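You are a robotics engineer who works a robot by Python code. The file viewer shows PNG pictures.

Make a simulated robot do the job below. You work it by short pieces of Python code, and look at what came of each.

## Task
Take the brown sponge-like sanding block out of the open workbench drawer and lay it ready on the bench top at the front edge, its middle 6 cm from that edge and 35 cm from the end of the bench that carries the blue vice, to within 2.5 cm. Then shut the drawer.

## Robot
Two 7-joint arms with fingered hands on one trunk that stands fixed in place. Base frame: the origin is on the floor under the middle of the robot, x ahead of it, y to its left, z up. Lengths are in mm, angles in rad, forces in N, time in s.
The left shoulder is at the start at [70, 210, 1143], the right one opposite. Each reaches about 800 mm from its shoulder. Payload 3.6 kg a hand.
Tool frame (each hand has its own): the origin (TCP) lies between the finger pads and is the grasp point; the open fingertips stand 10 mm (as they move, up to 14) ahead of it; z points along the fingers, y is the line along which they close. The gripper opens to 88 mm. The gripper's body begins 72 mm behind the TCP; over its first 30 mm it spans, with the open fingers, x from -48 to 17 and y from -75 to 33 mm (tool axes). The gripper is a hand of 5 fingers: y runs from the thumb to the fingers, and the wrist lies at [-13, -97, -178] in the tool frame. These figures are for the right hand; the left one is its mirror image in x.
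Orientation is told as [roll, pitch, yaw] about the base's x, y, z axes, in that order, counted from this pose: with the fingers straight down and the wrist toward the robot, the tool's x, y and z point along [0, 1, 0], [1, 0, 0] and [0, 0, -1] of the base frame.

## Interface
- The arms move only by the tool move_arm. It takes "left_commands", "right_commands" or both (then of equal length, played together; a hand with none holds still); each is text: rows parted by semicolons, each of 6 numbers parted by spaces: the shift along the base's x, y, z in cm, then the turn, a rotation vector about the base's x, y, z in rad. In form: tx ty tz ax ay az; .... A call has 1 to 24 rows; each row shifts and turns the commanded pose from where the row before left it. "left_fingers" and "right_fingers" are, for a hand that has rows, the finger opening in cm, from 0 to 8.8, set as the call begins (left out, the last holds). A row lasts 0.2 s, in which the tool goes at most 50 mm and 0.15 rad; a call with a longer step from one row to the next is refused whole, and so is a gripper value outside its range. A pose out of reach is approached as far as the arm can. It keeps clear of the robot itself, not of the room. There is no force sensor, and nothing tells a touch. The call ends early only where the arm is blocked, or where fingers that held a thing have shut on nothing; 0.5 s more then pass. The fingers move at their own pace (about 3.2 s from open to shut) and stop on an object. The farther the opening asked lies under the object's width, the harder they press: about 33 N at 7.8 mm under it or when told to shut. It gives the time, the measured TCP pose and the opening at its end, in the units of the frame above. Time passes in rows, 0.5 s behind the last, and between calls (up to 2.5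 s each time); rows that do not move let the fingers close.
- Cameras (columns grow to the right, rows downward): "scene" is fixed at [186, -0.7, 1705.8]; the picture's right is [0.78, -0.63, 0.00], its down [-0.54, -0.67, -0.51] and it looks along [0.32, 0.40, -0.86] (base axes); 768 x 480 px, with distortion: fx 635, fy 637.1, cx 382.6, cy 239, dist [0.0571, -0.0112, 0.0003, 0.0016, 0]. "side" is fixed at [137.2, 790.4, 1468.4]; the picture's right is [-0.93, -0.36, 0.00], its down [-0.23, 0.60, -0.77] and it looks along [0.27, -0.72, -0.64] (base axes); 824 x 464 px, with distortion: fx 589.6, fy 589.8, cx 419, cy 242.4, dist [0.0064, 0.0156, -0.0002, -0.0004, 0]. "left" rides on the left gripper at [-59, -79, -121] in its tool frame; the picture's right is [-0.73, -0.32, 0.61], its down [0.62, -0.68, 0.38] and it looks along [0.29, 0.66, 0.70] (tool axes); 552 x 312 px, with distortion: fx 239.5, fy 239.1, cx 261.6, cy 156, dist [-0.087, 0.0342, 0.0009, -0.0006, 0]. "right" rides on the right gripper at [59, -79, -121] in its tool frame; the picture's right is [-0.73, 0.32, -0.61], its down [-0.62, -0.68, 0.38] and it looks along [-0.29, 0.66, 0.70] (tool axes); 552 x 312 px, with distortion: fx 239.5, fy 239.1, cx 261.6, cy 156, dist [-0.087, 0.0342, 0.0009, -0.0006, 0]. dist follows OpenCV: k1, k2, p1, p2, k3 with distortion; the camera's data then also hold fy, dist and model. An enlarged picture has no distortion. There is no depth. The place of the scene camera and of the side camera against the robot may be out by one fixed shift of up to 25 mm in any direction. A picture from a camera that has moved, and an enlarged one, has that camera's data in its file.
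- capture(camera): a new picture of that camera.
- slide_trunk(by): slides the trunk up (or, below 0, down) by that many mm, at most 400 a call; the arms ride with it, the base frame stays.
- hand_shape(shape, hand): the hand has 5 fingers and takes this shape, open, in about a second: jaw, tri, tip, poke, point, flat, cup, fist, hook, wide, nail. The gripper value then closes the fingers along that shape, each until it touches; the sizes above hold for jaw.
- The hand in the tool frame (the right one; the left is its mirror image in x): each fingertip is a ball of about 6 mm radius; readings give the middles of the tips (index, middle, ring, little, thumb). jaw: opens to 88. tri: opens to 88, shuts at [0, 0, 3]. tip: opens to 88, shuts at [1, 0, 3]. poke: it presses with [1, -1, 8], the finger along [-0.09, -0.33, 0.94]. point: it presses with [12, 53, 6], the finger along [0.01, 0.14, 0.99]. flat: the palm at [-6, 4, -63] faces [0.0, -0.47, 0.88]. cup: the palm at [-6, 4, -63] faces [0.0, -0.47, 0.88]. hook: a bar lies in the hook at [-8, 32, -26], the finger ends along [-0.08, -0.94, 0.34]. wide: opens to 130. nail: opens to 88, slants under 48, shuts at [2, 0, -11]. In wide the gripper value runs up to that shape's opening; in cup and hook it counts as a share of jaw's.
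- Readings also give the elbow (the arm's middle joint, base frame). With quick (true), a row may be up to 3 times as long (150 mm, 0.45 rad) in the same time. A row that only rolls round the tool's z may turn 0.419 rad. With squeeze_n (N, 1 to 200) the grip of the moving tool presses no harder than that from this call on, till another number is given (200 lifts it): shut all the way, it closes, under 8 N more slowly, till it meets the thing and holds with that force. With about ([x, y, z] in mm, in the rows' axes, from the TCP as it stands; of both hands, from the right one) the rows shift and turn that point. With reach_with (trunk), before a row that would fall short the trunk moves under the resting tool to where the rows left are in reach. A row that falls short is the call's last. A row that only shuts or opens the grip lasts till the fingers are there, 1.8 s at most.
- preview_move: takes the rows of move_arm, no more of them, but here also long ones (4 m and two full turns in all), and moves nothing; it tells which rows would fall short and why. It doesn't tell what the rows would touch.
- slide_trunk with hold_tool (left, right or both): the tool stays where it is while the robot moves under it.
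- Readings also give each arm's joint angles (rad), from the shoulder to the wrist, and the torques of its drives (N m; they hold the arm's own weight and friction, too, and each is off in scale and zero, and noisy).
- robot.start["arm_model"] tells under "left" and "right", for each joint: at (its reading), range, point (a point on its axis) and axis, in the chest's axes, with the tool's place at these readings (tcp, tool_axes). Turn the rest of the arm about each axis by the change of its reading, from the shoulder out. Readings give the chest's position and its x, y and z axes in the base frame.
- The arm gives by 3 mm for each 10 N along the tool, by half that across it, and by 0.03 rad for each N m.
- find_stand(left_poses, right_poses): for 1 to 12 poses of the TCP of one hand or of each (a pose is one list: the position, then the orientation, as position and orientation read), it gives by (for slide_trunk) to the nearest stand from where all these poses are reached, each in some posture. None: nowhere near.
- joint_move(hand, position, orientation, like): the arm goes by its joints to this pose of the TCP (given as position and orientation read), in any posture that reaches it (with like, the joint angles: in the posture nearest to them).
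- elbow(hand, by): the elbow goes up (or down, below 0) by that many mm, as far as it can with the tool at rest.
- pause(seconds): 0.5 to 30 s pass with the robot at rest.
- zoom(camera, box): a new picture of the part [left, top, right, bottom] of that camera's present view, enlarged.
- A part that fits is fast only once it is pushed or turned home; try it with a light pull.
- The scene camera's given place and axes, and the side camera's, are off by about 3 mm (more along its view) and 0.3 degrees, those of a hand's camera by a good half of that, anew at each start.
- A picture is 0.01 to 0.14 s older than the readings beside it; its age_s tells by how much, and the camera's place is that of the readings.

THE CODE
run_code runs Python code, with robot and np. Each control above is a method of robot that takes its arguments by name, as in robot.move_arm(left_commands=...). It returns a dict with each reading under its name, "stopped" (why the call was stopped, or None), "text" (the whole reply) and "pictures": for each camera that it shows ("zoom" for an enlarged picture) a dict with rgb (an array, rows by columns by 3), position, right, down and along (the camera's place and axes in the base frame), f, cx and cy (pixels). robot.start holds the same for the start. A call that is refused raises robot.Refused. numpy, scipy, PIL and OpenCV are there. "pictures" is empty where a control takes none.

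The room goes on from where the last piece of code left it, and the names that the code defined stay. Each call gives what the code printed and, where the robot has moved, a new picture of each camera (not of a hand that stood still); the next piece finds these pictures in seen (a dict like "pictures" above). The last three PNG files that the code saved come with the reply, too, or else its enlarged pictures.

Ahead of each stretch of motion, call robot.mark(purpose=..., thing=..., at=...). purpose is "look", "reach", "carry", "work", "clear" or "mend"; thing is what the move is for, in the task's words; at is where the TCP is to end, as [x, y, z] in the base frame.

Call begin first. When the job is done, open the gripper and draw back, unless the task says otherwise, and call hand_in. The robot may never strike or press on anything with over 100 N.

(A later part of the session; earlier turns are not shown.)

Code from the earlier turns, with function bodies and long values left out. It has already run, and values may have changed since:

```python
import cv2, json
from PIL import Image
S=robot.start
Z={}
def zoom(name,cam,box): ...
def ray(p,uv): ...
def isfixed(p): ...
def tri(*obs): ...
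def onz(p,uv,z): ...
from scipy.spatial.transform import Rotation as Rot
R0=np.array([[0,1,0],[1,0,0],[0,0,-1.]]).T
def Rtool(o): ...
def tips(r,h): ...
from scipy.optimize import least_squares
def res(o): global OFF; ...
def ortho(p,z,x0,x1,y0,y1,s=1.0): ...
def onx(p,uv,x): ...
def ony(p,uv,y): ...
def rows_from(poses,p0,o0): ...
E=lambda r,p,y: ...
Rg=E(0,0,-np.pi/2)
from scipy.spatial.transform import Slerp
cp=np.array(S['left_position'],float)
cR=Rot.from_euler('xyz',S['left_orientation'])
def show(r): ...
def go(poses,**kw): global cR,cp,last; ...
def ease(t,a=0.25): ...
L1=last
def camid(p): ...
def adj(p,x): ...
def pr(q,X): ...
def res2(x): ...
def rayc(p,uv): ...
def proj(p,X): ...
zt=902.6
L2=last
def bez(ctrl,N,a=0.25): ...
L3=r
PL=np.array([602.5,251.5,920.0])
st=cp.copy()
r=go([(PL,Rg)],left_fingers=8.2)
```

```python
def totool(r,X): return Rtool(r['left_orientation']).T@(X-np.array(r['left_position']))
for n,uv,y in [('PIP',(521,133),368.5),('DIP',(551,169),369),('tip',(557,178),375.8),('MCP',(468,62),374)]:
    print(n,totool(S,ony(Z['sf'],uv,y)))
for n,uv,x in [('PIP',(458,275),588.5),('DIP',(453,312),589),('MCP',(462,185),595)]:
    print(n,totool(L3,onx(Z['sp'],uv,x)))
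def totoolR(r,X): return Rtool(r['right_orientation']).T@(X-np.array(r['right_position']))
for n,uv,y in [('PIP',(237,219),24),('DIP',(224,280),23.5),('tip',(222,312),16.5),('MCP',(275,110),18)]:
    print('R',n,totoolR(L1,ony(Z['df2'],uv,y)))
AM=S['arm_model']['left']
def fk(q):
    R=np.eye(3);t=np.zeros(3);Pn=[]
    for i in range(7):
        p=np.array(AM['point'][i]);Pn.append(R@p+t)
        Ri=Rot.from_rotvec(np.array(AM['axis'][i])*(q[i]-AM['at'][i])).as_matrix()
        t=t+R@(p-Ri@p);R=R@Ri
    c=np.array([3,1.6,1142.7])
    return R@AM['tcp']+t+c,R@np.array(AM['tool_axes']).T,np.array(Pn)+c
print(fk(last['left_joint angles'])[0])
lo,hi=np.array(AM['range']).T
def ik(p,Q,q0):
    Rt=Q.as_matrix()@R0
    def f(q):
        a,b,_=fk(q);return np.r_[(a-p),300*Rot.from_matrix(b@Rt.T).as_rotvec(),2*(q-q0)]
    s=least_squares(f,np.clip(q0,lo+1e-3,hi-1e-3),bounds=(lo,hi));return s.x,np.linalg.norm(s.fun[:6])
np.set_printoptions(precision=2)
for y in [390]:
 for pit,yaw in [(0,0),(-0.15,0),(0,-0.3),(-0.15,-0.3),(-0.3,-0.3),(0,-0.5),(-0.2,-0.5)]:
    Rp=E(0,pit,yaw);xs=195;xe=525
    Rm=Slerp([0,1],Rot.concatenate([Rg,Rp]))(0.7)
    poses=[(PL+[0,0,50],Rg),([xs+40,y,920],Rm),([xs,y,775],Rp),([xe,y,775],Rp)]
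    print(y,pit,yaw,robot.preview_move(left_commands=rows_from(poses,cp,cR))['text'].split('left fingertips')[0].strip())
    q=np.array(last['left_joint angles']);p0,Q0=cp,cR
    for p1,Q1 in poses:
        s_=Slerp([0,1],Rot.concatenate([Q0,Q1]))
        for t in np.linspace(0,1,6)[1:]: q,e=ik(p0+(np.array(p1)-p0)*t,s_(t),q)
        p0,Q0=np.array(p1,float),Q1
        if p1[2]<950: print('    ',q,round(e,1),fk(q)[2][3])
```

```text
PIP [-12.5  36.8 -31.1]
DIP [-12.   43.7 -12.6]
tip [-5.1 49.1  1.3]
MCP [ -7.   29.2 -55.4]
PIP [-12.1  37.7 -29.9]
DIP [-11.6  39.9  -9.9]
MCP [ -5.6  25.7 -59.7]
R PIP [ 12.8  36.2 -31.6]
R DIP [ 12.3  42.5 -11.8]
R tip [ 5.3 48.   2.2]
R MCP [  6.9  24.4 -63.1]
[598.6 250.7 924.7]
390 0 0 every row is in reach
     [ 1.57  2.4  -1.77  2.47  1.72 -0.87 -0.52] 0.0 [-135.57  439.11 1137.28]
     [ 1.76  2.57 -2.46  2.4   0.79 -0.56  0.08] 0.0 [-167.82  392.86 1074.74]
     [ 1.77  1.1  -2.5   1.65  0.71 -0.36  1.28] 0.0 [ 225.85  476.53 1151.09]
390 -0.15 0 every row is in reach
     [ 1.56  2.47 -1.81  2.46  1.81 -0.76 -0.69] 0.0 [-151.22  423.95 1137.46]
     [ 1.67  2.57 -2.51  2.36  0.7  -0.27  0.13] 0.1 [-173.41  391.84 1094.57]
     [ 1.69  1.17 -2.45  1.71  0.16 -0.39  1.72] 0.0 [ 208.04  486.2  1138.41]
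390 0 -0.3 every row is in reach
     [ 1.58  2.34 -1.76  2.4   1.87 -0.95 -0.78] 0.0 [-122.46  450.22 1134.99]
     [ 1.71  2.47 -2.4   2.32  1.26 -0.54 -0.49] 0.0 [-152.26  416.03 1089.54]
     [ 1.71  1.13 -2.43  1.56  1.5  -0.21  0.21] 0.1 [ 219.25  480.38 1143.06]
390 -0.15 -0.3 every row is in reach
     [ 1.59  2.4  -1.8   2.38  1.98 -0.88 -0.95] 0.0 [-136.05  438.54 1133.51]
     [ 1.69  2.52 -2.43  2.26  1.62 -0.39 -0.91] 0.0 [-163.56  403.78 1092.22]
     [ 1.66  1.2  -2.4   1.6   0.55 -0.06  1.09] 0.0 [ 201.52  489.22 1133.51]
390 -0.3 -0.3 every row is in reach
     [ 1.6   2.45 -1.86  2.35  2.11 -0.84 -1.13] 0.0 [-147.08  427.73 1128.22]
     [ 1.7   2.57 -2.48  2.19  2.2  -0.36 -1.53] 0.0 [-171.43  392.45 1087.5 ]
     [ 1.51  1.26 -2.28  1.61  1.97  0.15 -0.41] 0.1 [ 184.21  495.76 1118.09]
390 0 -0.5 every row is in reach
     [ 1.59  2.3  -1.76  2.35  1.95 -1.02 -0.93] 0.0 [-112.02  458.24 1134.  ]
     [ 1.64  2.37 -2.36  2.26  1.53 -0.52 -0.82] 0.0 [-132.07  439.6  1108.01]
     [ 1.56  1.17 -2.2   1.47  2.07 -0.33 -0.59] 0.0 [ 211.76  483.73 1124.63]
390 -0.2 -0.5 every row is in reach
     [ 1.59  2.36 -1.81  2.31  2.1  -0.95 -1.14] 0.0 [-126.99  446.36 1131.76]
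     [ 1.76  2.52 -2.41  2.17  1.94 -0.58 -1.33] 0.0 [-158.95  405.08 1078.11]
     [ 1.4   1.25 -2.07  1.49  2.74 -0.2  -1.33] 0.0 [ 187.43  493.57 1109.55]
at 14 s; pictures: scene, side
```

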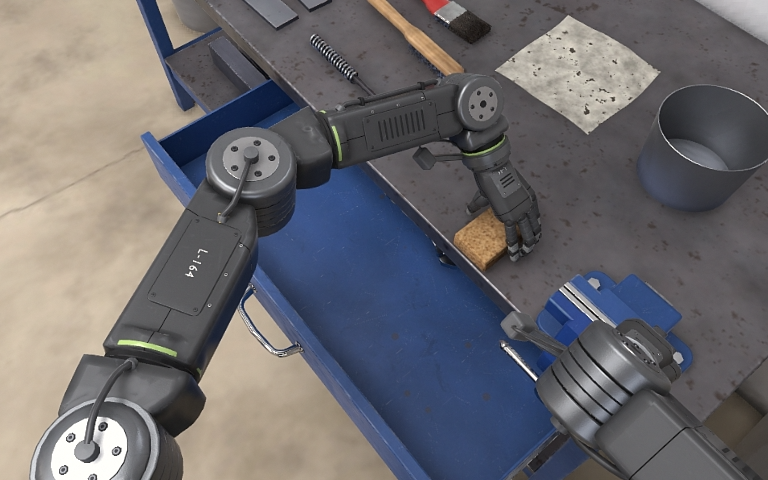

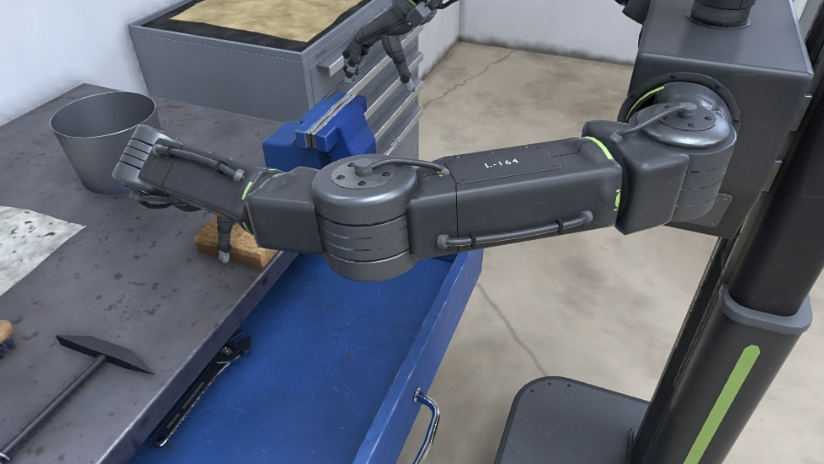

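```python
print('bar',tri((Z['sh'],(289,290)),(Z['dh'],(421,388))))
print('front top',onx(Z['dh'],(355,95),302.5),onx(Z['sh'],(440,240),302.5))
UP=PL+[-4,1,45]
lift=[(PL+(UP-PL)*np.array([a*a,a*a,a]),Rg) for a in [.2,.55,.85,1]]
Rp=E(0,-0.08,0);HS=np.array([200,390,758.])
N=20
pp=bez([UP,[480,310,975],[300,400,950],[200,415,915],[198,395,830],HS],N,0.2)
sl=Slerp([0,1],Rot.concatenate([Rg,Rp]))
app=[(p,sl(ease((i+1)/N,0.2)**1.25)) for i,p in enumerate(pp)]
q=np.array(last['left_joint angles'])
for p,Q in app:
    q,e=ik(p,Q,q);print(p,Q.as_euler('xyz'),q,round(e,1))
print(robot.preview_move(left_commands=rows_from([lift[-1]]+app+[([400,390,758],Rp),([530,390,758],Rp)],cp,cR))['text'])
```

```text
bar (array([261.21, 396.77, 798.57]), [0.2, 0.2])
front top [302.5  346.24 862.77] [302.5  350.51 863.29]
[594.46 254.46 965.33] [ 0.   -0.   -1.57] [ 1.62  0.74 -1.68  0.99  2.28 -1.39 -1.39] 0.0
[582.35 260.35 966.24] [ 0.   -0.   -1.55] [ 1.63  0.8  -1.68  1.08  2.27 -1.36 -1.35] 0.0
[562.14 270.18 967.43] [ 0.   -0.   -1.51] [ 1.64  0.9  -1.69  1.23  2.26 -1.31 -1.29] 0.0
[533.84 283.97 968.42] [ 0.   -0.   -1.45] [ 1.66  1.03 -1.7   1.4   2.23 -1.25 -1.2 ] 0.0
[501.48 299.73 968.57] [ 0.01 -0.01 -1.38] [ 1.68  1.18 -1.71  1.58  2.19 -1.19 -1.11] 0.0
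[469.1  315.44 967.63] [ 0.01 -0.01 -1.29] [ 1.69  1.32 -1.72  1.73  2.14 -1.14 -1.02] 0.0
[436.71 331.02 965.57] [ 0.01 -0.02 -1.2 ] [ 1.7   1.47 -1.72  1.86  2.09 -1.11 -0.94] 0.0
[404.3  346.35 962.37] [ 0.01 -0.02 -1.11] [ 1.7   1.62 -1.72  1.98  2.05 -1.08 -0.88] 0.0
[371.83 361.27 958.01] [ 0.02 -0.03 -1.01] [ 1.69  1.76 -1.71  2.08  2.   -1.06 -0.82] 0.0
[339.23 375.5  952.5 ] [ 0.02 -0.03 -0.91] [ 1.68  1.92 -1.71  2.17  1.97 -1.03 -0.79] 0.0
[306.34 388.52 945.84] [ 0.02 -0.04 -0.81] [ 1.66  2.07 -1.72  2.25  1.94 -1.01 -0.77] 0.0
[273.21 399.51 937.12] [ 0.02 -0.04 -0.7 ] [ 1.65  2.23 -1.73  2.31  1.91 -0.97 -0.76] 0.0
[240.94 406.79 923.2 ] [ 0.02 -0.05 -0.59] [ 1.63  2.38 -1.78  2.36  1.88 -0.93 -0.77] 0.0
[215.44 407.39 898.41] [ 0.01 -0.06 -0.48] [ 1.62  2.5  -1.88  2.4   1.8  -0.84 -0.77] 0.0
[203.54 402.67 864.98] [ 0.01 -0.06 -0.36] [ 1.62  2.56 -2.04  2.42  1.64 -0.71 -0.69] 0.0
[199.81 397.39 829.59] [ 0.01 -0.07 -0.24] [ 1.63  2.57 -2.2   2.42  1.41 -0.56 -0.51] 0.0
[199.26 393.56 798.33] [ 0.01 -0.07 -0.14] [ 1.69  2.57 -2.36  2.39  1.14 -0.48 -0.29] 0.0
[199.56 391.39 775.94] [ 0.   -0.08 -0.06] [ 1.74  2.57 -2.46  2.36  0.92 -0.44 -0.09] 0.0
[199.88 390.32 762.49] [ 0.   -0.08 -0.02] [ 1.77  2.57 -2.52  2.34  0.78 -0.42  0.04] 0.0
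[200. 390. 758.] [-0.   -0.08 -0.  ] [ 1.78  2.57 -2.54  2.33  0.73 -0.41  0.08] 0.0
left hand would fall short: row 22, 23 (row 22: joint 2, 3 at its end (1 is at the shoulder); short by 152.0 mm and 0.0 rad; another posture of the arm reaches the last pose; with reach_with the robot looks for a place from which the rows are in reach)
left fingertips at the last pose, as now bent (base frame): [[576.0, 384.0, 759.0], [576.0, 398.0, 758.0], [576.0, 412.0, 762.0], [573.0, 425.0, 777.0], [482.0, 389.0, 753.0]]
at 14 s; pictures: scene, side
```

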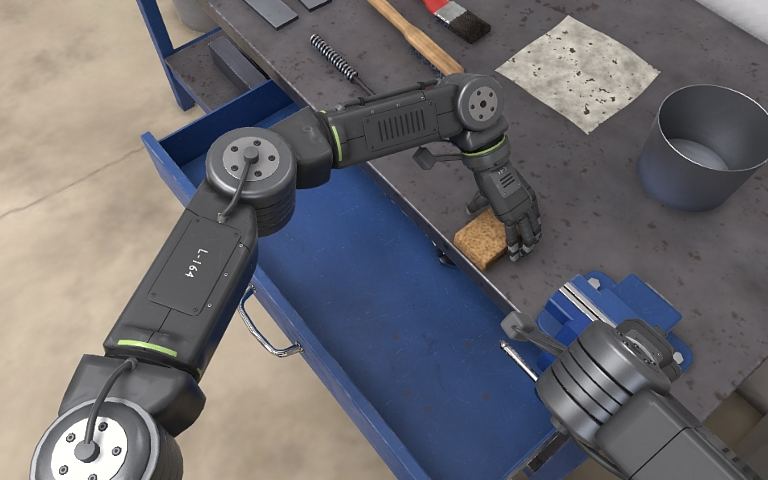

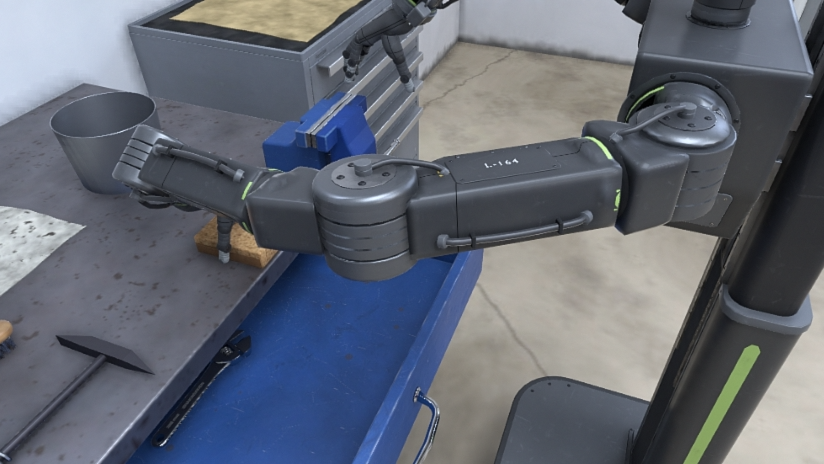

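```python
def mk(pit,yaw,y,xs=203,z=758,N=20):
    Rp=E(0,pit,yaw);HS=np.array([xs,y,z],float)
    pp=bez([UP,[480,310,975],[300,y+10,950],[xs,y+25,915],[xs-2,y+5,830],HS],N,0.2)
    sl=Slerp([0,1],Rot.concatenate([Rg,Rp]))
    return [(p,sl(ease((i+1)/N,0.2)**1.25)) for i,p in enumerate(pp)],Rp,HS
for pit,yaw,y in [(0,-0.15,400),(0,-0.3,400),(-0.08,-0.15,400),(-0.08,-0.3,400),(0,-0.45,405),(-0.1,-0.45,405),(-0.2,-0.3,400),(-0.3,-0.2,400),(0,0,405)]:
    app,Rp,HS=mk(pit,yaw,y)
    push=[([x,y,758],Rp) for x in np.linspace(203,530,13)[1:]]
    print(pit,yaw,y,robot.preview_move(left_commands=rows_from([lift[-1]]+app[1::2]+push,cp,cR))['text'].split('left fingertips')[0].strip())
    q=np.array(last['left_joint angles'])
    for i,(p,Q) in enumerate(app+push):
        q,e=ik(np.array(p),Q,q)
        if i in (19,23,27,31): print('    ',q,round(e,1))
```

```text
0 -0.15 400 every row is in reach
     [ 1.87  2.57 -2.47  2.28  1.08 -0.61 -0.32] 0.0
     [ 2.42  2.57 -2.57  2.16  0.96 -1.01 -0.27] 9.4
     [ 2.79  2.57 -2.57  1.95  1.01 -1.24 -0.4 ] 66.3
     [ 2.97  2.57 -2.57  1.8   1.04 -1.25 -0.5 ] 136.8
0 -0.3 400 every row is in reach
     [ 1.82  2.48 -2.45  2.24  1.27 -0.58 -0.55] 0.0
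     [ 1.9   1.98 -2.57  2.11  1.01 -0.44  0.07] 0.1
     [ 1.8   1.45 -2.55  1.86  0.9  -0.24  0.58] 0.0
     [ 1.62  1.11 -2.36  1.47  1.7  -0.18 -0.01] 0.1
-0.08 -0.15 400 every row is in reach
     [ 1.82  2.57 -2.48  2.26  1.17 -0.47 -0.43] 0.0
     [ 2.36  2.57 -2.57  2.16  1.   -0.88 -0.31] 7.8
     [ 2.75  2.57 -2.57  1.95  1.05 -1.14 -0.42] 61.9
     [ 2.97  2.57 -2.57  1.78  1.08 -1.19 -0.53] 130.2
-0.08 -0.3 400 every row is in reach
     [ 1.79  2.5  -2.46  2.21  1.43 -0.48 -0.73] 0.0
     [ 1.87  2.   -2.57  2.1   1.01 -0.32  0.04] 0.1
     [ 1.73  1.49 -2.5   1.86  0.57 -0.16  0.86] 0.0
     [ 1.71  1.08 -2.56  1.49  0.74  0.01  1.02] 0.0
0 -0.45 405 every row is in reach
     [ 1.76  2.38 -2.42  2.18  1.5  -0.56 -0.81] 0.0
     [ 1.95  1.99 -2.57  2.05  1.36 -0.48 -0.39] 0.0
     [ 1.8   1.44 -2.55  1.79  1.61 -0.2  -0.24] 0.0
     [ 1.47  1.15 -2.15  1.39  2.15 -0.3  -0.65] 0.0
-0.1 -0.45 405 every row is in reach
     [ 1.78  2.44 -2.44  2.14  1.72 -0.54 -1.07] 0.0
     [ 1.92  2.02 -2.57  2.03  1.55 -0.36 -0.61] 0.0
     [ 1.69  1.49 -2.45  1.79  1.99 -0.1  -0.66] 0.1
     [ 1.37  1.2  -2.05  1.41  2.36 -0.24 -0.91] 0.0
-0.2 -0.3 400 every row is in reach
     [ 1.82  2.57 -2.48  2.16  1.75 -0.44 -1.1 ] 0.0
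     [ 1.77  1.99 -2.57  2.08  0.91 -0.09  0.12] 0.5
     [ 1.65  1.51 -2.48  1.86 -0.66 -0.13  2.06] 0.1
     [ 1.42  1.22 -2.17  1.52 -0.68 -0.02  2.25] 0.0
-0.3 -0.2 400 left hand would fall short: row 15, 16, 17, 18, 19, 20, 21, 22, 23 (row 15: joint 2, 3 at its end (1 is at the shoulder); short by 29.0 mm and 0.0 rad; another posture of the arm reaches the last pose; with reach_with the robot looks for a place from which the rows are in reach)
     [ 1.77  2.57 -2.54  2.15  2.13 -0.27 -1.45] 0.0
     [ 2.24  2.57 -2.57  2.09  1.32 -0.57 -0.65] 8.9
     [ 2.66  2.57 -2.57  1.92  1.25 -0.9  -0.61] 54.3
     [ 2.97  2.57 -2.57  1.7   1.25 -1.07 -0.72] 116.8
0 0 405 every row is in reach
     [ 1.85  2.57 -2.49  2.31  0.86 -0.58 -0.02] 0.0
     [ 2.39  2.57 -2.57  2.19  0.85 -0.99 -0.08] 13.3
     [ 2.77  2.57 -2.57  1.98  0.92 -1.21 -0.23] 69.0
     [ 2.97  2.57 -2.57  1.81  0.97 -1.23 -0.35] 137.9
at 14 s; pictures: scene, side
```

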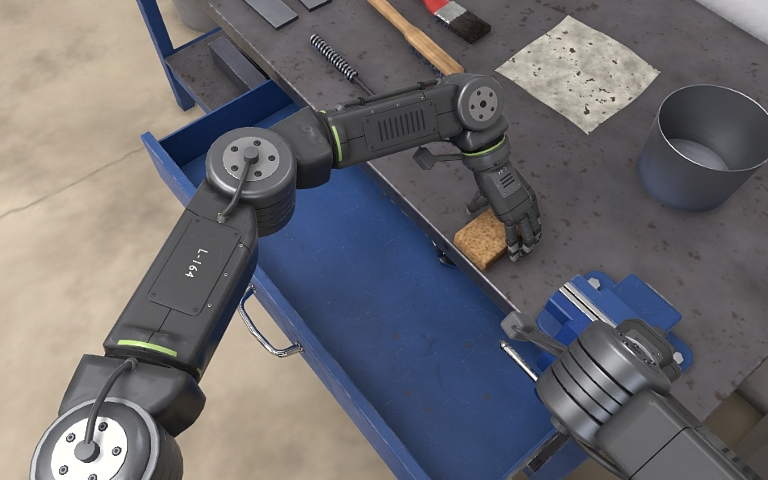

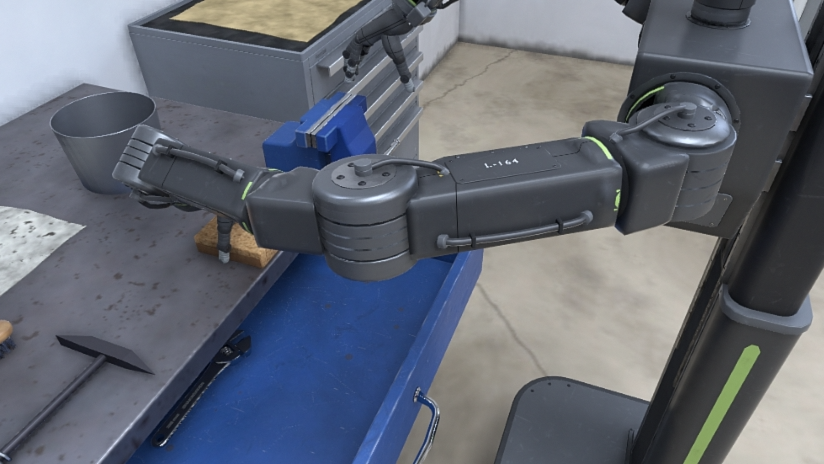

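```python
app,Rp,HS=mk(0,-0.35,398,xs=200,z=760)
t=robot.preview_move(left_commands=rows_from([lift[-1]]+app+[([300,398,760],Rp),([420,398,760],Rp),([530,398,760],Rp)],cp,cR))['text'];print(t)
if t.startswith('every'):
    robot.mark(purpose='clear',thing='brown sanding block',at=UP.tolist())
    r=go(lift)
    robot.mark(purpose='reach',thing='drawer handle',at=HS.tolist())
    r=go(app,left_fingers=0,squeeze_n=200);L5=r
```

```text
every row is in reach
left fingertips at the last pose, as now bent (base frame): [[571.0, 377.0, 758.0], [576.0, 390.0, 757.0], [581.0, 403.0, 761.0], [584.0, 415.0, 776.0], [485.0, 413.0, 759.0]]
stopped None
time_s 15.7
left_position [595.2, 250.8, 964.2]
left_orientation [-0.001, -0.002, -1.567]
left_finger_gap 81.4
left_fingertips [[-5.9, 46.3, 2.9], [9.0, 46.9, 4.4], [23.1, 47.1, 0.5], [35.4, 45.6, -15.0], [0.5, -46.4, 2.1]]
left_joint angles [1.641, 0.733, -1.709, 1.0, 2.299, -1.372, -1.389]
left_joint torques [15.08, 0.2, 5.43, -0.98, 0.48, 0.11, 0.05]
left_elbow [315.8, 394.2, 1157.1]
right_position [487.0, 11.0, 1073.5]
chest position [4.0, 1.6, 1142.6]
stopped None
time_s 20.4
left_position [198.4, 398.5, 760.8]
left_orientation [-0.001, 0.0, -0.345]
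left_finger_gap 0.3
left_fingertips [[-6.3, 2.5, 2.9], [9.6, 1.4, 2.9], [22.4, 2.6, -0.2], [35.4, 4.8, -9.8], [-0.8, -4.3, 1.7]]
left_joint angles [1.517, 2.262, -2.389, 2.253, 1.3, -0.29, -0.449]
left_joint torques [-2.99, 0.95, 3.67, 1.83, -0.01, 0.46, 0.04]
left_elbow [-111.6, 456.9, 1129.8]
right_position [486.9, 10.9, 1073.6]
chest position [1.5, 0.7, 1141.1]
at 20 s; pictures: scene, left, side
```

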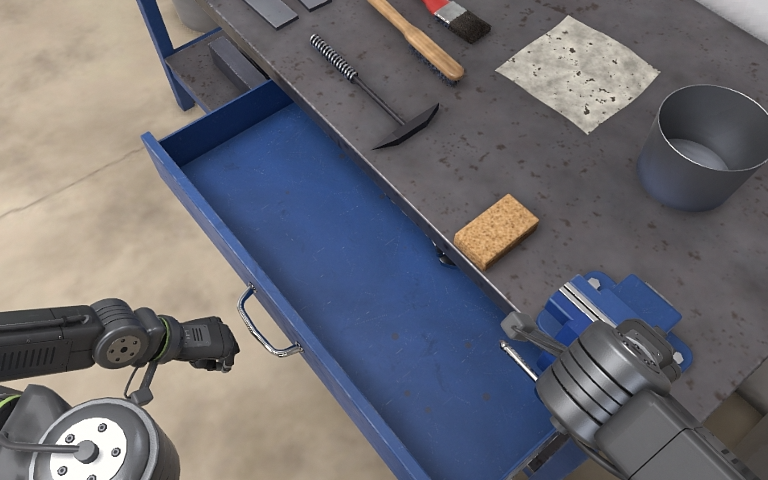

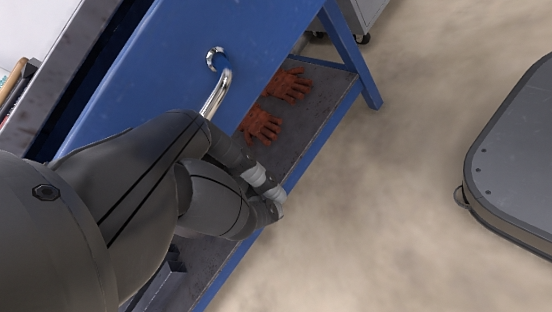

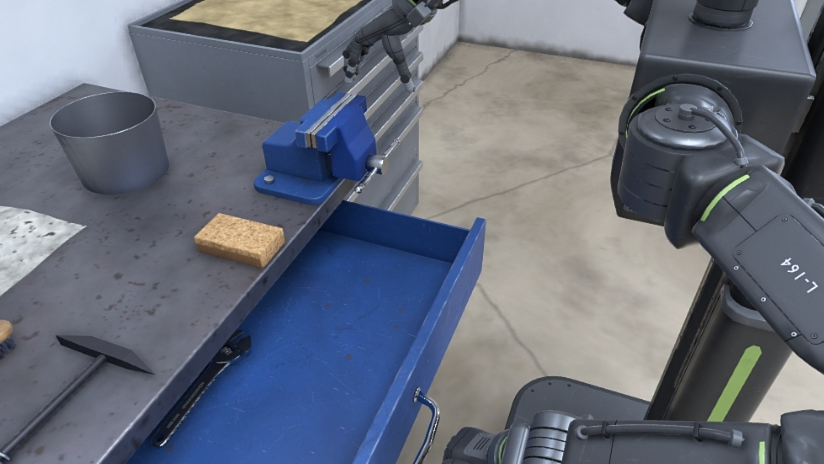

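```python
zoom('sq','scene',[440,180,555,280]);zoom('dq','side',[180,195,310,285]);p=zoom('lq','left',[130,30,330,250])
for ye,pe in [(-0.35,0),(-0.15,0),(0,0),(0,-0.1)]:
    push=[([200+330*t,398-8*t*(ye+.35)/.35,760],E(0,pe*t,-0.35+(ye+.35)*t)) for t in np.linspace(0,1,23)[1:]]
    print(ye,pe,robot.preview_move(left_commands=rows_from(push,cp,cR))['text'].split('left fingertips')[0].strip())
    q=np.array(last['left_joint angles'])
    for i,(p_,Q) in enumerate(push):
        q,e=ik(np.array(p_),Q,q)
        if i%4==1: print('    ',q,round(e,1))
```

```text
sq {'position': array([ 186. ,   -0.7, 1705.8]), 'right': array([ 0.78, -0.63,  0.  ]), 'down': array([-0.54, -0.67, -0.51]), 'along': array([ 0.32,  0.4 , -0.86]), 'f': 3063.0, 'cx': -167.8, 'cy': 283.2, 'age_s': 0.075, 'rgb': (480, 768, 3)}
dq {'position': array([ 137.2,  790.4, 1468.4]), 'right': array([-0.93, -0.36,  0.  ]), 'down': array([-0.23,  0.6 , -0.77]), 'along': array([ 0.27, -0.72, -0.64]), 'f': 3015.0, 'cx': 1300.3, 'cy': 241.9, 'age_s': 0.044, 'rgb': (460, 824, 3)}
lq {'position': array([103.2, 369.1, 882.6]), 'right': array([-0.55, -0.57, -0.61]), 'down': array([-0.43,  0.82, -0.38]), 'along': array([ 0.72,  0.05, -0.7 ]), 'f': 328.8, 'cx': 321.7, 'cy': 180.9, 'age_s': 0.053, 'rgb': (315, 552, 3)}
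-0.35 0 every row is in reach
     [ 1.64  2.2  -2.43  2.22  1.21 -0.36 -0.32] 0.0
     [ 1.84  2.05 -2.51  2.14  1.12 -0.44 -0.13] 0.0
     [ 1.87  1.77 -2.57  2.03  1.05 -0.35  0.16] 0.0
     [ 1.83  1.49 -2.56  1.88  1.05 -0.24  0.37] 0.0
     [ 1.79  1.26 -2.57  1.69  1.32 -0.14  0.28] 0.0
     [ 1.58  1.13 -2.3   1.46  1.85 -0.22 -0.22] 0.0
-0.15 0 every row is in reach
     [ 1.67  2.22 -2.44  2.22  1.18 -0.38 -0.29] 0.0
     [ 1.92  2.11 -2.55  2.16  1.04 -0.5  -0.05] 0.0
     [ 1.86  1.77 -2.57  2.06  0.8  -0.37  0.47] 0.0
     [ 1.81  1.5  -2.55  1.93  0.66 -0.31  0.85] 0.0
     [ 1.74  1.28 -2.49  1.76  0.71 -0.27  0.99] 0.0
     [ 1.73  1.06 -2.52  1.55  0.88 -0.19  1.01] 0.0
0 0 every row is in reach
     [ 1.68  2.23 -2.44  2.23  1.16 -0.4  -0.27] 0.0
     [ 1.95  2.14 -2.57  2.18  0.97 -0.53  0.02] 0.0
     [ 1.84  1.76 -2.57  2.09  0.63 -0.41  0.69] 0.0
     [ 1.8   1.49 -2.54  1.96  0.49 -0.39  1.1 ] 0.0
     [ 1.72  1.28 -2.47  1.8   0.53 -0.38  1.26] 0.0
     [ 1.69  1.08 -2.45  1.6   0.67 -0.34  1.31] 0.0
0 -0.1 every row is in reach
     [ 1.68  2.23 -2.45  2.23  1.17 -0.38 -0.28] 0.0
     [ 1.94  2.15 -2.57  2.18  0.98 -0.49  0.  ] 0.0
     [ 1.82  1.77 -2.57  2.09  0.52 -0.36  0.78] 0.0
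     [ 1.77  1.51 -2.55  1.97  0.26 -0.36  1.29] 0.0
     [ 1.67  1.31 -2.44  1.83  0.24 -0.37  1.51] 0.0
     [ 1.62  1.13 -2.38  1.64  0.31 -0.36  1.6 ] 0.0
at 20 s; pictures: scene, side, sq.png, dq.png, lq.png
```

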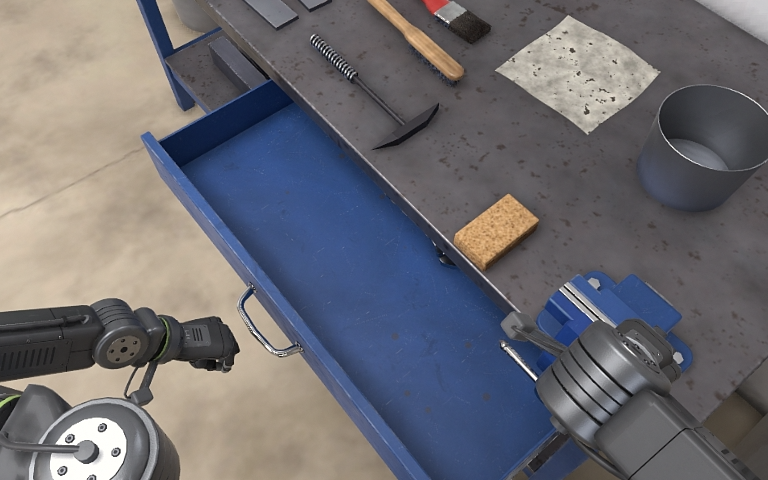

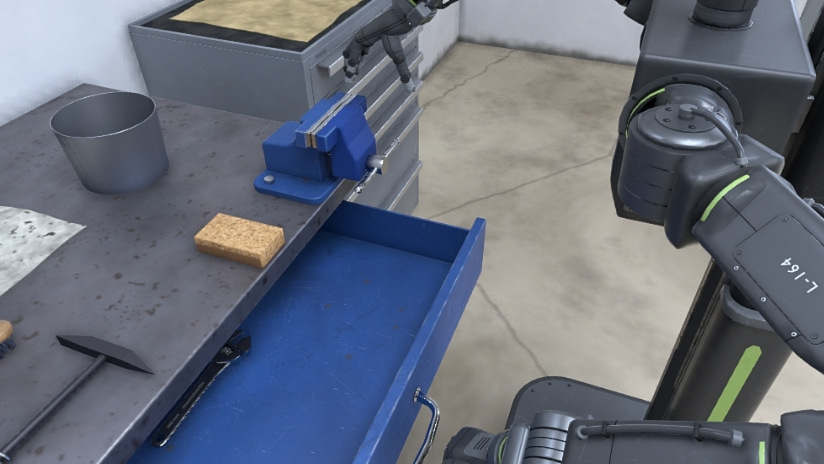

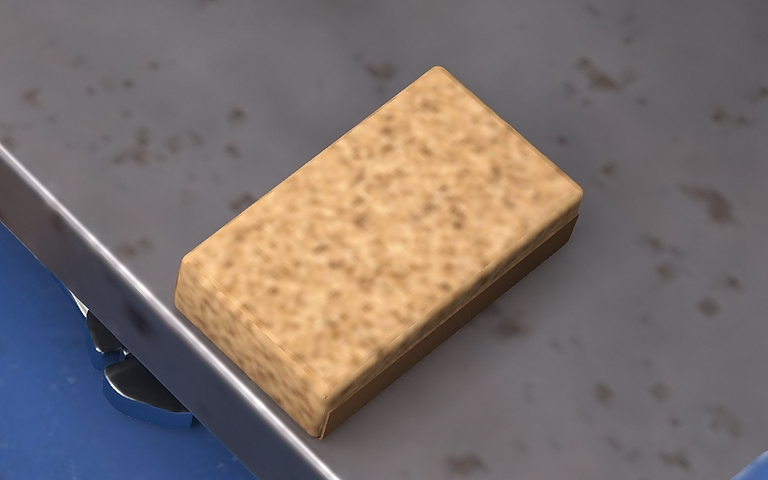

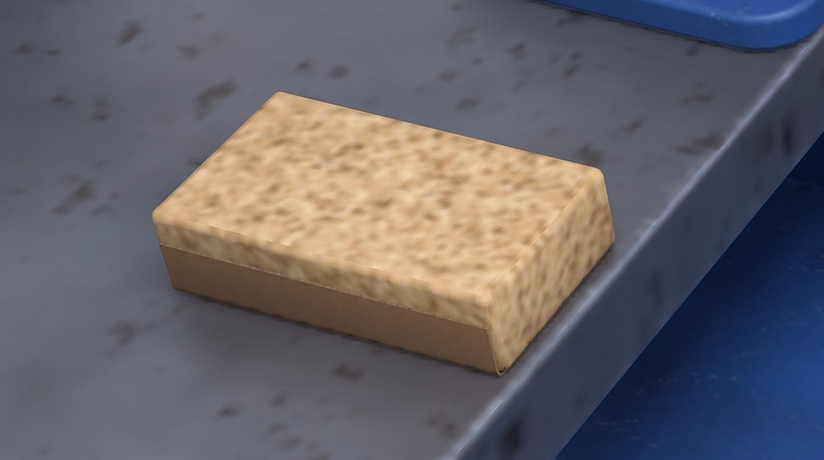

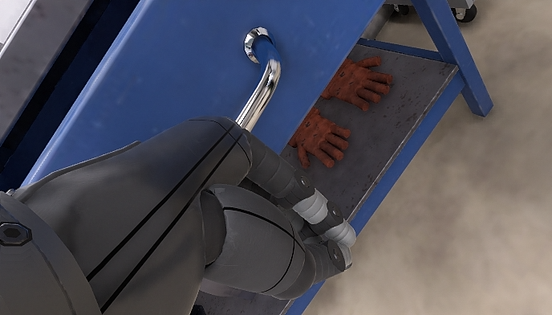

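```python
cs=[tri((Z['sq'],a),(Z['dq'],b))[0] for a,b in [((439,64),(151,214)),((585,191),(279,91)),((328,398),(602,170)),((183,258),(489,294))]]
print(np.array(cs),np.mean(cs,0))
print('handle base',tri((Z['sh'],(493,356)),(Z['dh'],(377,180)),(Z['lq'],(257,45))))
Rt=Rtool(last['left_orientation'])
for n,uv,x in [('MCP',(236,143),-10),('PIP',(303,185),-12),('DIP',(331,217),-12)]:
    o,v=rayc(Z['lq'],uv);o=totool(last,o);v=Rt.T@v;print(n,o+v*(x-o[0])/v[0])
print('leg foot',onz(Z['lq'],(485,116),0),onz(Z['lq'],(494,104),0))
```

```text
[[661.08 281.36 929.65]
 [662.02 220.84 929.5 ]
 [553.7  218.74 928.82]
 [551.91 278.83 931.66]] [607.18 249.94 929.91]
handle base (array([301.51, 331.8 , 801.11]), [0.7, 0.6, 0.7])
MCP [-10.    25.26 -61.03]
PIP [-12.    18.96 -25.88]
DIP [-12.     5.34 -12.56]
leg foot [607.59 -16.81   0.  ] [606.59 -59.37   0.  ]
at 20 s; pictures: none, as the robot has not moved
```

```python
c=robot.capture(camera='left')['pictures']['left']
for X in [(607,0,850),(607,780,850),(607,400,850),(607,0,750),(607,-40,750)]: print(X,proj(c,X))
def bright(n,g=0.5): Image.fromarray((255*(Z[n]['rgb']/255.)**g).astype('u1')).save(n+'.png')
zoom('lu','left',[0,0,180,170]);bright('lu')
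zoom('du','side',[300,170,380,240]);bright('du')
zoom('su','scene',[490,390,640,480]);bright('su')
```

```text
(607, 0, 850) [ 232.01 -154.88]
(607, 780, 850) [-16.88 233.09]
(607, 400, 850) [98.11 52.81]
(607, 0, 750) [268.31 -82.65]
(607, -40, 750) [ 280.14 -100.28]
lu {'position': array([103.2, 369.1, 882.6]), 'right': array([-0.55, -0.57, -0.61]), 'down': array([-0.43,  0.82, -0.38]), 'along': array([ 0.72,  0.05, -0.7 ]), 'f': 418.7, 'cx': 539.0, 'cy': 289.1, 'age_s': 0.053, 'rgb': (315, 552, 3)}
du {'position': array([ 137.2,  790.4, 1468.4]), 'right': array([-0.93, -0.36,  0.  ]), 'down': array([-0.23,  0.6 , -0.77]), 'along': array([ 0.27, -0.72, -0.64]), 'f': 3872.8, 'cx': 930.6, 'cy': 475.3, 'age_s': 0.044, 'rgb': (460, 824, 3)}
su {'position': array([ 186. ,   -0.7, 1705.8]), 'right': array([ 0.78, -0.63,  0.  ]), 'down': array([-0.54, -0.67, -0.51]), 'along': array([ 0.32,  0.4 , -0.86]), 'f': 3302.6, 'cx': -552.3, 'cy': -764.6, 'age_s': 0.075, 'rgb': (480, 768, 3)}
at 20 s; pictures: lu.png, du.png, su.png
```

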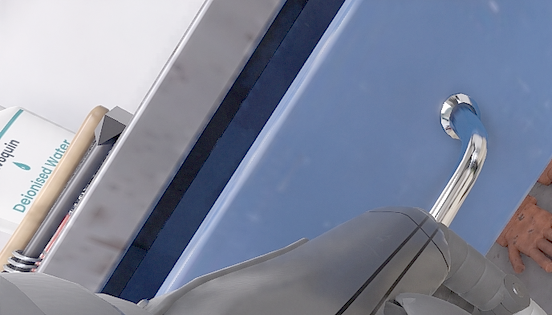

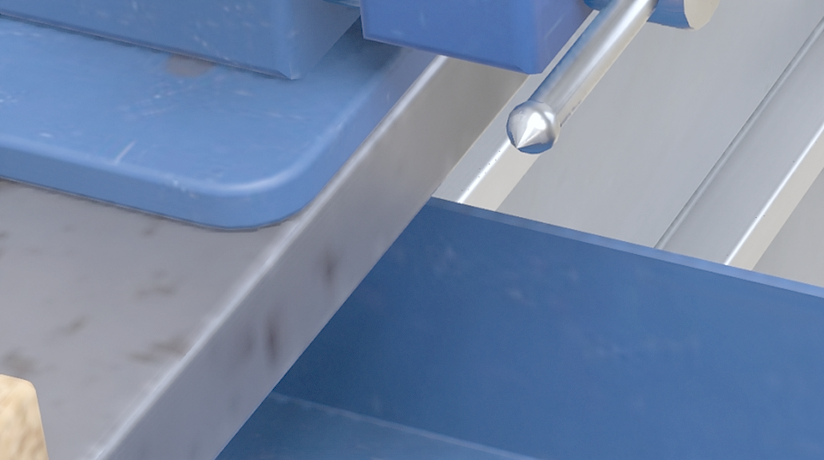

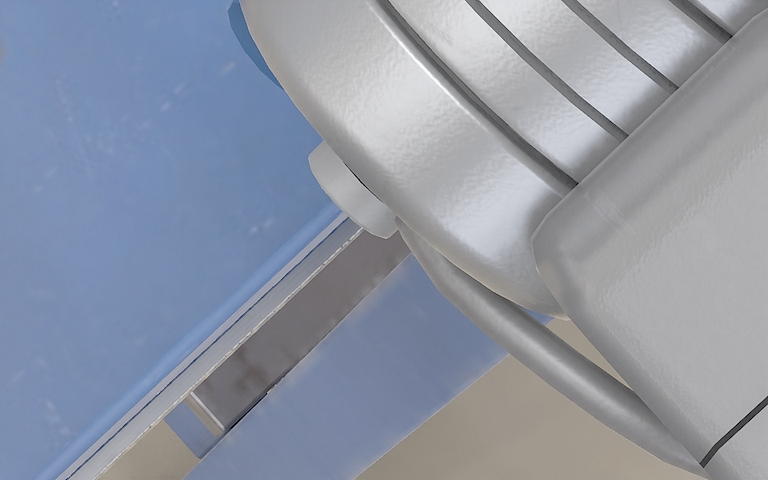

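```python
print(L2['pictures'].keys(),L1['pictures'].keys())
import os;print(os.listdir('.'))
print('back corner',ony(Z['lu'],(148,250),745))
if 'left' in L2['pictures']:
    im=L2['pictures']['left']['rgb'][0:150,40:200]
    Image.fromarray(cv2.resize((255*(im/255.)**.5).astype('u1'),None,fx=6,fy=6,interpolation=cv2.INTER_CUBIC)).save('u.png')
```

```text
dict_keys([]) dict_keys([])
['de.png', 'sr2.png', 'now.json', 'sl.png', 'dq.png', '.link', 'su.png', 'dr.png', 'sv.png', 'sf2.png', 'rv.png', '.new', 'du.png', 'lg.png', 'lb2.png', '.mark', 'se.png', 'db.png', 'c.png', 'sq.png', '.shown', 'dh.png', 'n.png', 'dv.png', 'sp.png', 'df.png', 'lp.png', 'sh.png', 'lb.png', 'lq.png', 'printed.txt', 'df2.png', 'pics', 'dp.png', 'sg.png', 'o.png', 'lu.png', 'le.png', 'sl2.png', 'sf.png', 'sb.png', 'rr2.png']
back corner [1057.43  745.    813.61]
at 20 s; pictures: none, as the robot has not moved
```

```python
N=22;st=cp.copy();push=[]
for i in range(1,N+1):
    t=ease(i/N,0.25)
    push.append((st+np.array([258,-9,0])*t,E(0,-0.12*t,-0.35*(1-t))))
Rq=push[-1][1]
t=robot.preview_move(left_commands=rows_from(push+[([535,389,760],Rq)],cp,cR))['text'];print(t)
if t.startswith('every'):
    robot.mark(purpose='work',thing='workbench drawer',at=[510,389,760])
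    r=go(push);L6=r
    zoom('s6','scene',[310,130,470,270]);zoom('d6','side',[130,280,330,464]);zoom('l6','left',[130,0,400,220])
```

```text
every row is in reach
left fingertips at the last pose, as now bent (base frame): [[537.0, 383.0, 758.0], [535.0, 398.0, 758.0], [536.0, 412.0, 761.0], [536.0, 424.0, 771.0], [530.0, 389.0, 758.0]]
stopped None
time_s 25.3
left_position [454.3, 390.1, 760.8]
left_orientation [-0.003, -0.121, 0.004]
left_finger_gap 0.3
left_fingertips [[-6.3, 2.5, 2.9], [9.3, -1.3, 2.4], [22.3, 1.9, 0.6], [35.4, 4.8, -9.8], [0.1, -5.0, 1.9]]
left_joint angles [1.403, 1.408, -2.142, 1.913, 0.154, -0.48, 1.525]
left_joint torques [8.91, 1.05, 7.77, -0.25, -0.82, 0.25, 0.09]
left_elbow [139.0, 510.4, 1114.0]
right_position [486.4, 11.3, 1073.8]
chest position [1.1, 1.8, 1143.5]
s6 {'position': array([ 186. ,   -0.7, 1705.8]), 'right': array([ 0.78, -0.63,  0.  ]), 'down': array([-0.54, -0.67, -0.51]), 'along': array([ 0.32,  0.4 , -0.86]), 'f': 2186.3, 'cx': 358.6, 'cy': 373.4, 'age_s': 0.062, 'rgb': (480, 768, 3)}
d6 {'position': array([ 137.2,  790.4, 1468.4]), 'right': array([-0.93, -0.36,  0.  ]), 'down': array([-0.23,  0.6 , -0.77]), 'along': array([ 0.27, -0.72, -0.64]), 'f': 1475.8, 'cx': 883.7, 'cy': -93.9, 'age_s': 0.097, 'rgb': (460, 824, 3)}
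l6 {'position': array([362.3, 331. , 871.6]), 'right': array([-0.25, -0.73, -0.64]), 'down': array([-0.63,  0.62, -0.46]), 'along': array([ 0.74,  0.29, -0.61]), 'f': 326.2, 'cx': 270.5, 'cy': 224.4, 'age_s': 0.04, 'rgb': (315, 552, 3)}
at 25 s; pictures: scene, left, side, s6.png, d6.png, l6.png
```

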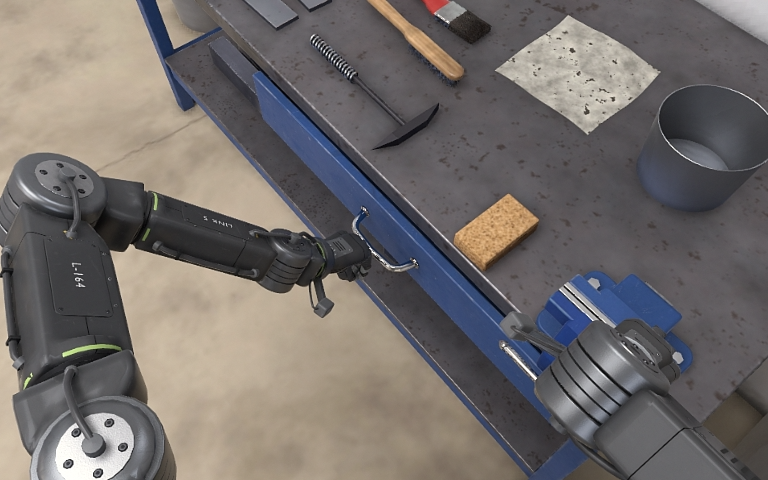

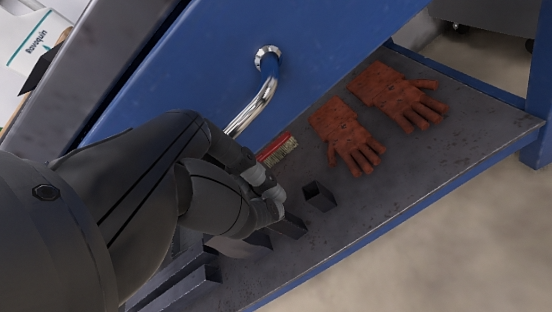

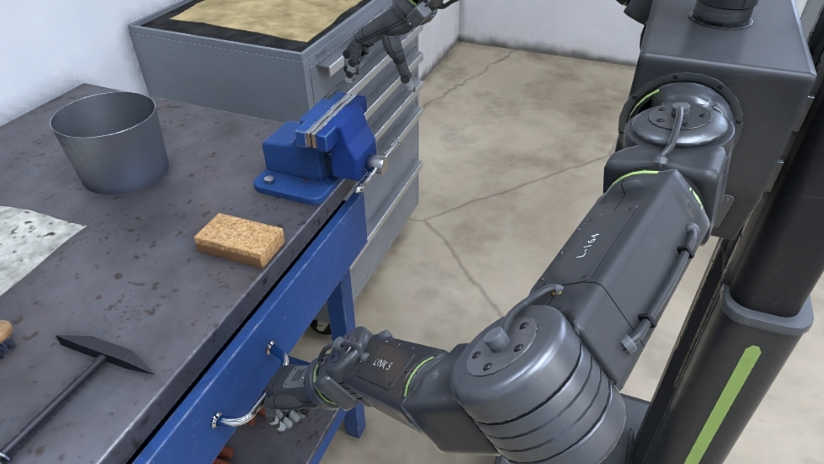

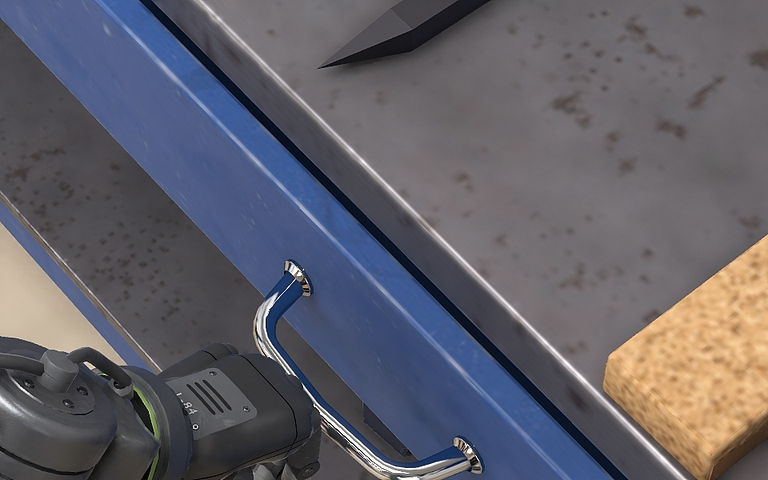

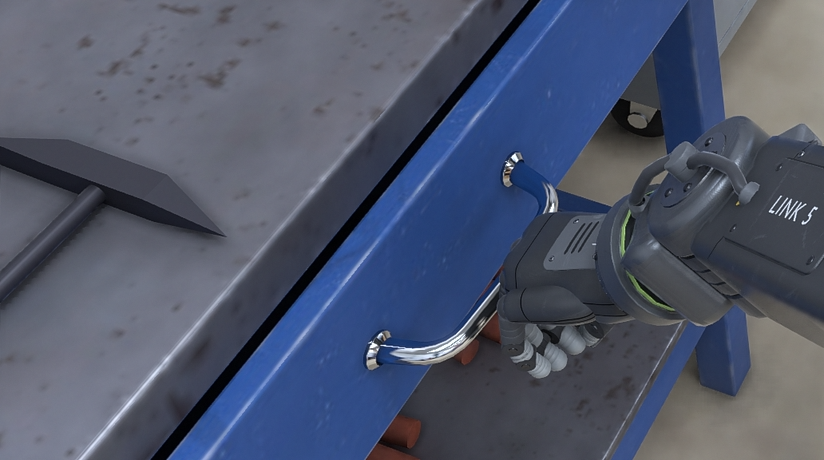

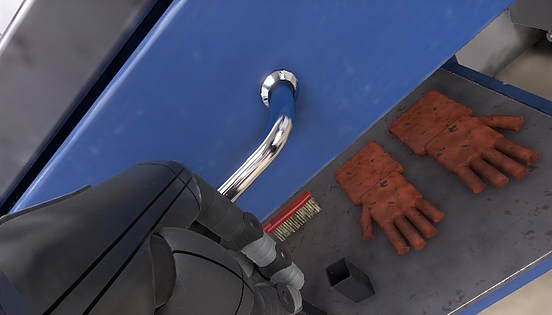

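```python
print('base',tri((Z['s6'],(468,455)),(Z['d6'],(511,169)),(Z['l6'],(280,88))),tri((Z['s6'],(299,277)),(Z['d6'],(376,350))))
def jac(q):
    p0=fk(q)[0];return np.array([(fk(np.array(q)+1e-5*np.eye(7)[i])[0]-p0)/1e-5 for i in range(7)])/1000
print(jac(last['left_joint angles']).T)
zoom('s6l','scene',[225,50,305,130]);bright('s6l',.6)
zoom('d6r','side',[310,180,390,300]);bright('d6r',.6)
c=robot.capture(camera='right')['pictures']['right'];Z['r6']=c
Image.fromarray(cv2.resize(c['rgb'],None,fx=2,fy=2,interpolation=cv2.INTER_CUBIC)).save('r6.png')
```

```text
base (array([528.48, 331.45, 800.07]), [0.6, 0.7, 0.7]) (array([528.96, 460.28, 799.77]), [0.3, 0.3])
[[ 0.38 -0.18  0.37 -0.12 -0.07 -0.    0.01]
 [-0.    0.44 -0.05 -0.47 -0.03 -0.2  -0.03]
 [ 0.38  0.03  0.35  0.05 -0.05  0.01  0.01]]
s6l {'position': array([ 186. ,   -0.7, 1705.8]), 'right': array([ 0.78, -0.63,  0.  ]), 'down': array([-0.54, -0.67, -0.51]), 'along': array([ 0.32,  0.4 , -0.86]), 'f': 3846.5, 'cx': 1093.7, 'cy': 1135.1, 'age_s': 0.062, 'rgb': (480, 768, 3)}
d6r {'position': array([ 137.2,  790.4, 1468.4]), 'right': array([-0.93, -0.36,  0.  ]), 'down': array([-0.23,  0.6 , -0.77]), 'along': array([ 0.27, -0.72, -0.64]), 'f': 2260.7, 'cx': 676.3, 'cy': 239.0, 'age_s': 0.097, 'rgb': (460, 824, 3)}
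at 25 s; pictures: s6l.png, d6r.png, r6.png
```

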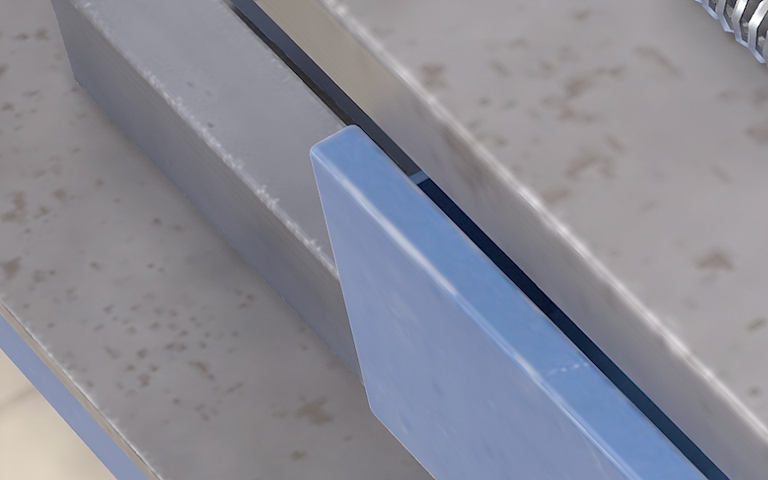

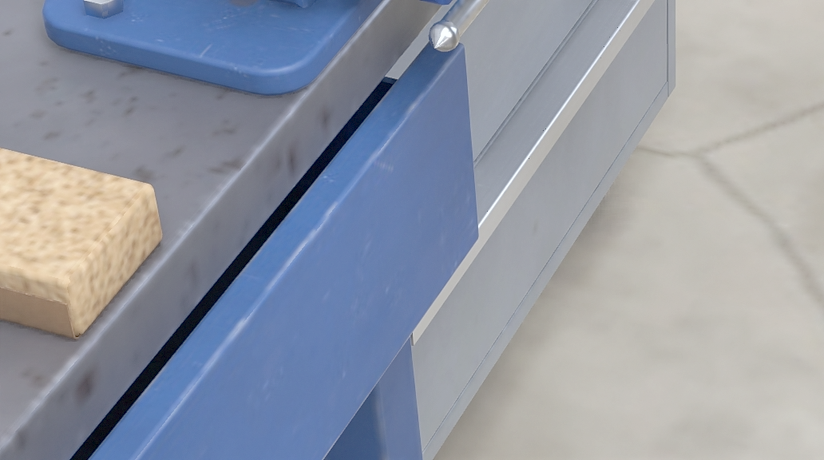

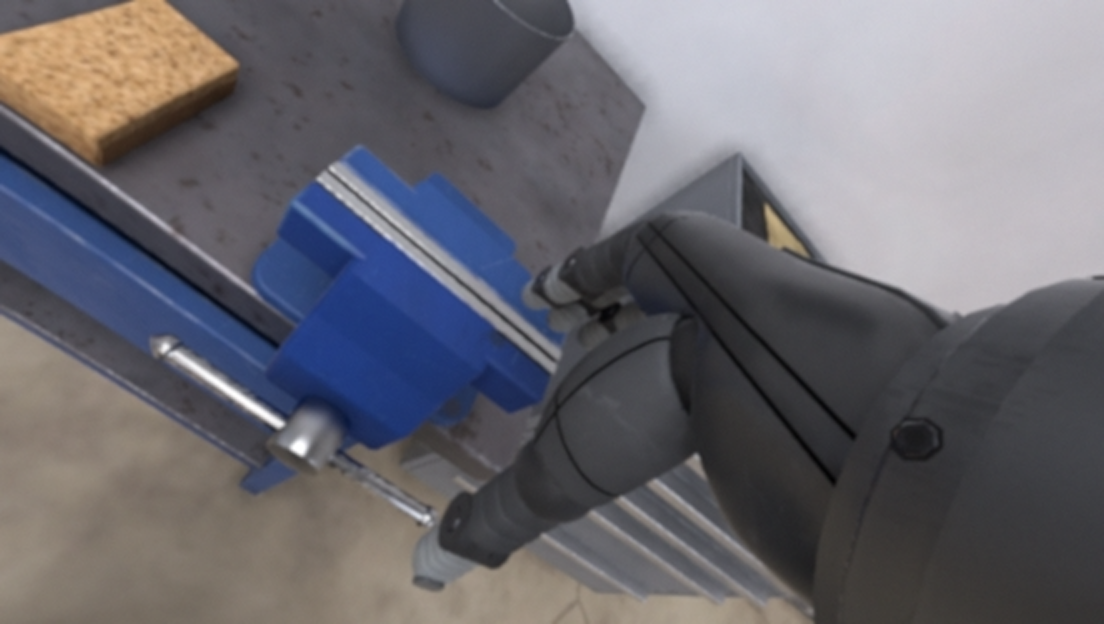

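```python
def quiet(poses,**kw):
    global cp,cR,last
    r=robot.move_arm(left_commands=rows_from(poses,cp,cR),**kw)
    cp=np.array(poses[-1][0],float);cR=poses[-1][1];last=r;return r
robot.mark(purpose='work',thing='workbench drawer',at=[515,389,760])
e0=cp[0]-last['left_position'][0];tq0=np.array(last['left_joint torques'])
for d,n in [(24,3),(8,1),(8,1),(8,1),(8,1)]:
    st=cp.copy();tq=np.array(last['left_joint torques'])
    r=quiet([(st+[d*(i+1)/n,0,0],Rq) for i in range(n)])
    e=cp[0]-r['left_position'][0];t=np.array(r['left_joint torques'])
    print(cp[0],r['left_position'],r['left_orientation'],round(e,1),t,r['stopped'],r['left_fingertips'][1])
    if r['stopped'] or e>e0+2.5 or t[0]-tq[0]>3.5 or t[0]-tq0[0]>7: break
zoom('s7','scene',[320,130,480,270]);zoom('d7','side',[130,280,330,464])
```

```text
482.0 [479.2, 388.5, 760.5] [-0.003, -0.123, 0.004] 2.8 [ 9.14 -0.16  7.89 -0.63 -0.8   0.29  0.04] None [9.3, -1.3, 2.4]
490.0 [487.6, 390.4, 760.2] [-0.003, -0.123, 0.004] 2.4 [ 9.76  0.59  7.51 -1.03 -0.59  0.24  0.02] None [9.3, -1.3, 2.4]
498.0 [495.8, 390.4, 759.8] [-0.003, -0.123, 0.004] 2.2 [10.35  0.33  7.04 -0.72 -0.54  0.3   0.01] None [9.1, -1.2, 1.5]
506.0 [504.2, 389.3, 760.7] [-0.003, -0.121, 0.002] 1.8 [10.59  0.15  7.32 -0.63 -0.57  0.16  0.05] None [9.1, -1.2, 1.5]
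514.0 [511.9, 389.5, 760.5] [-0.003, -0.121, 0.004] 2.1 [10.01  0.5   6.15 -0.48 -0.4   0.33 -0.02] None [8.1, -0.1, 3.4]
s7 {'position': array([ 186. ,   -0.7, 1705.8]), 'right': array([ 0.78, -0.63,  0.  ]), 'down': array([-0.54, -0.67, -0.51]), 'along': array([ 0.32,  0.4 , -0.86]), 'f': 2187.6, 'cx': 324.3, 'cy': 373.7, 'age_s': 0.062, 'rgb': (480, 768, 3)}
d7 {'position': array([ 137.2,  790.4, 1468.4]), 'right': array([-0.93, -0.36,  0.  ]), 'down': array([-0.23,  0.6 , -0.77]), 'along': array([ 0.27, -0.72, -0.64]), 'f': 1475.8, 'cx': 883.7, 'cy': -93.9, 'age_s': 0.098, 'rgb': (460, 824, 3)}
at 30 s; pictures: scene, left, side, s7.png, d7.png
```

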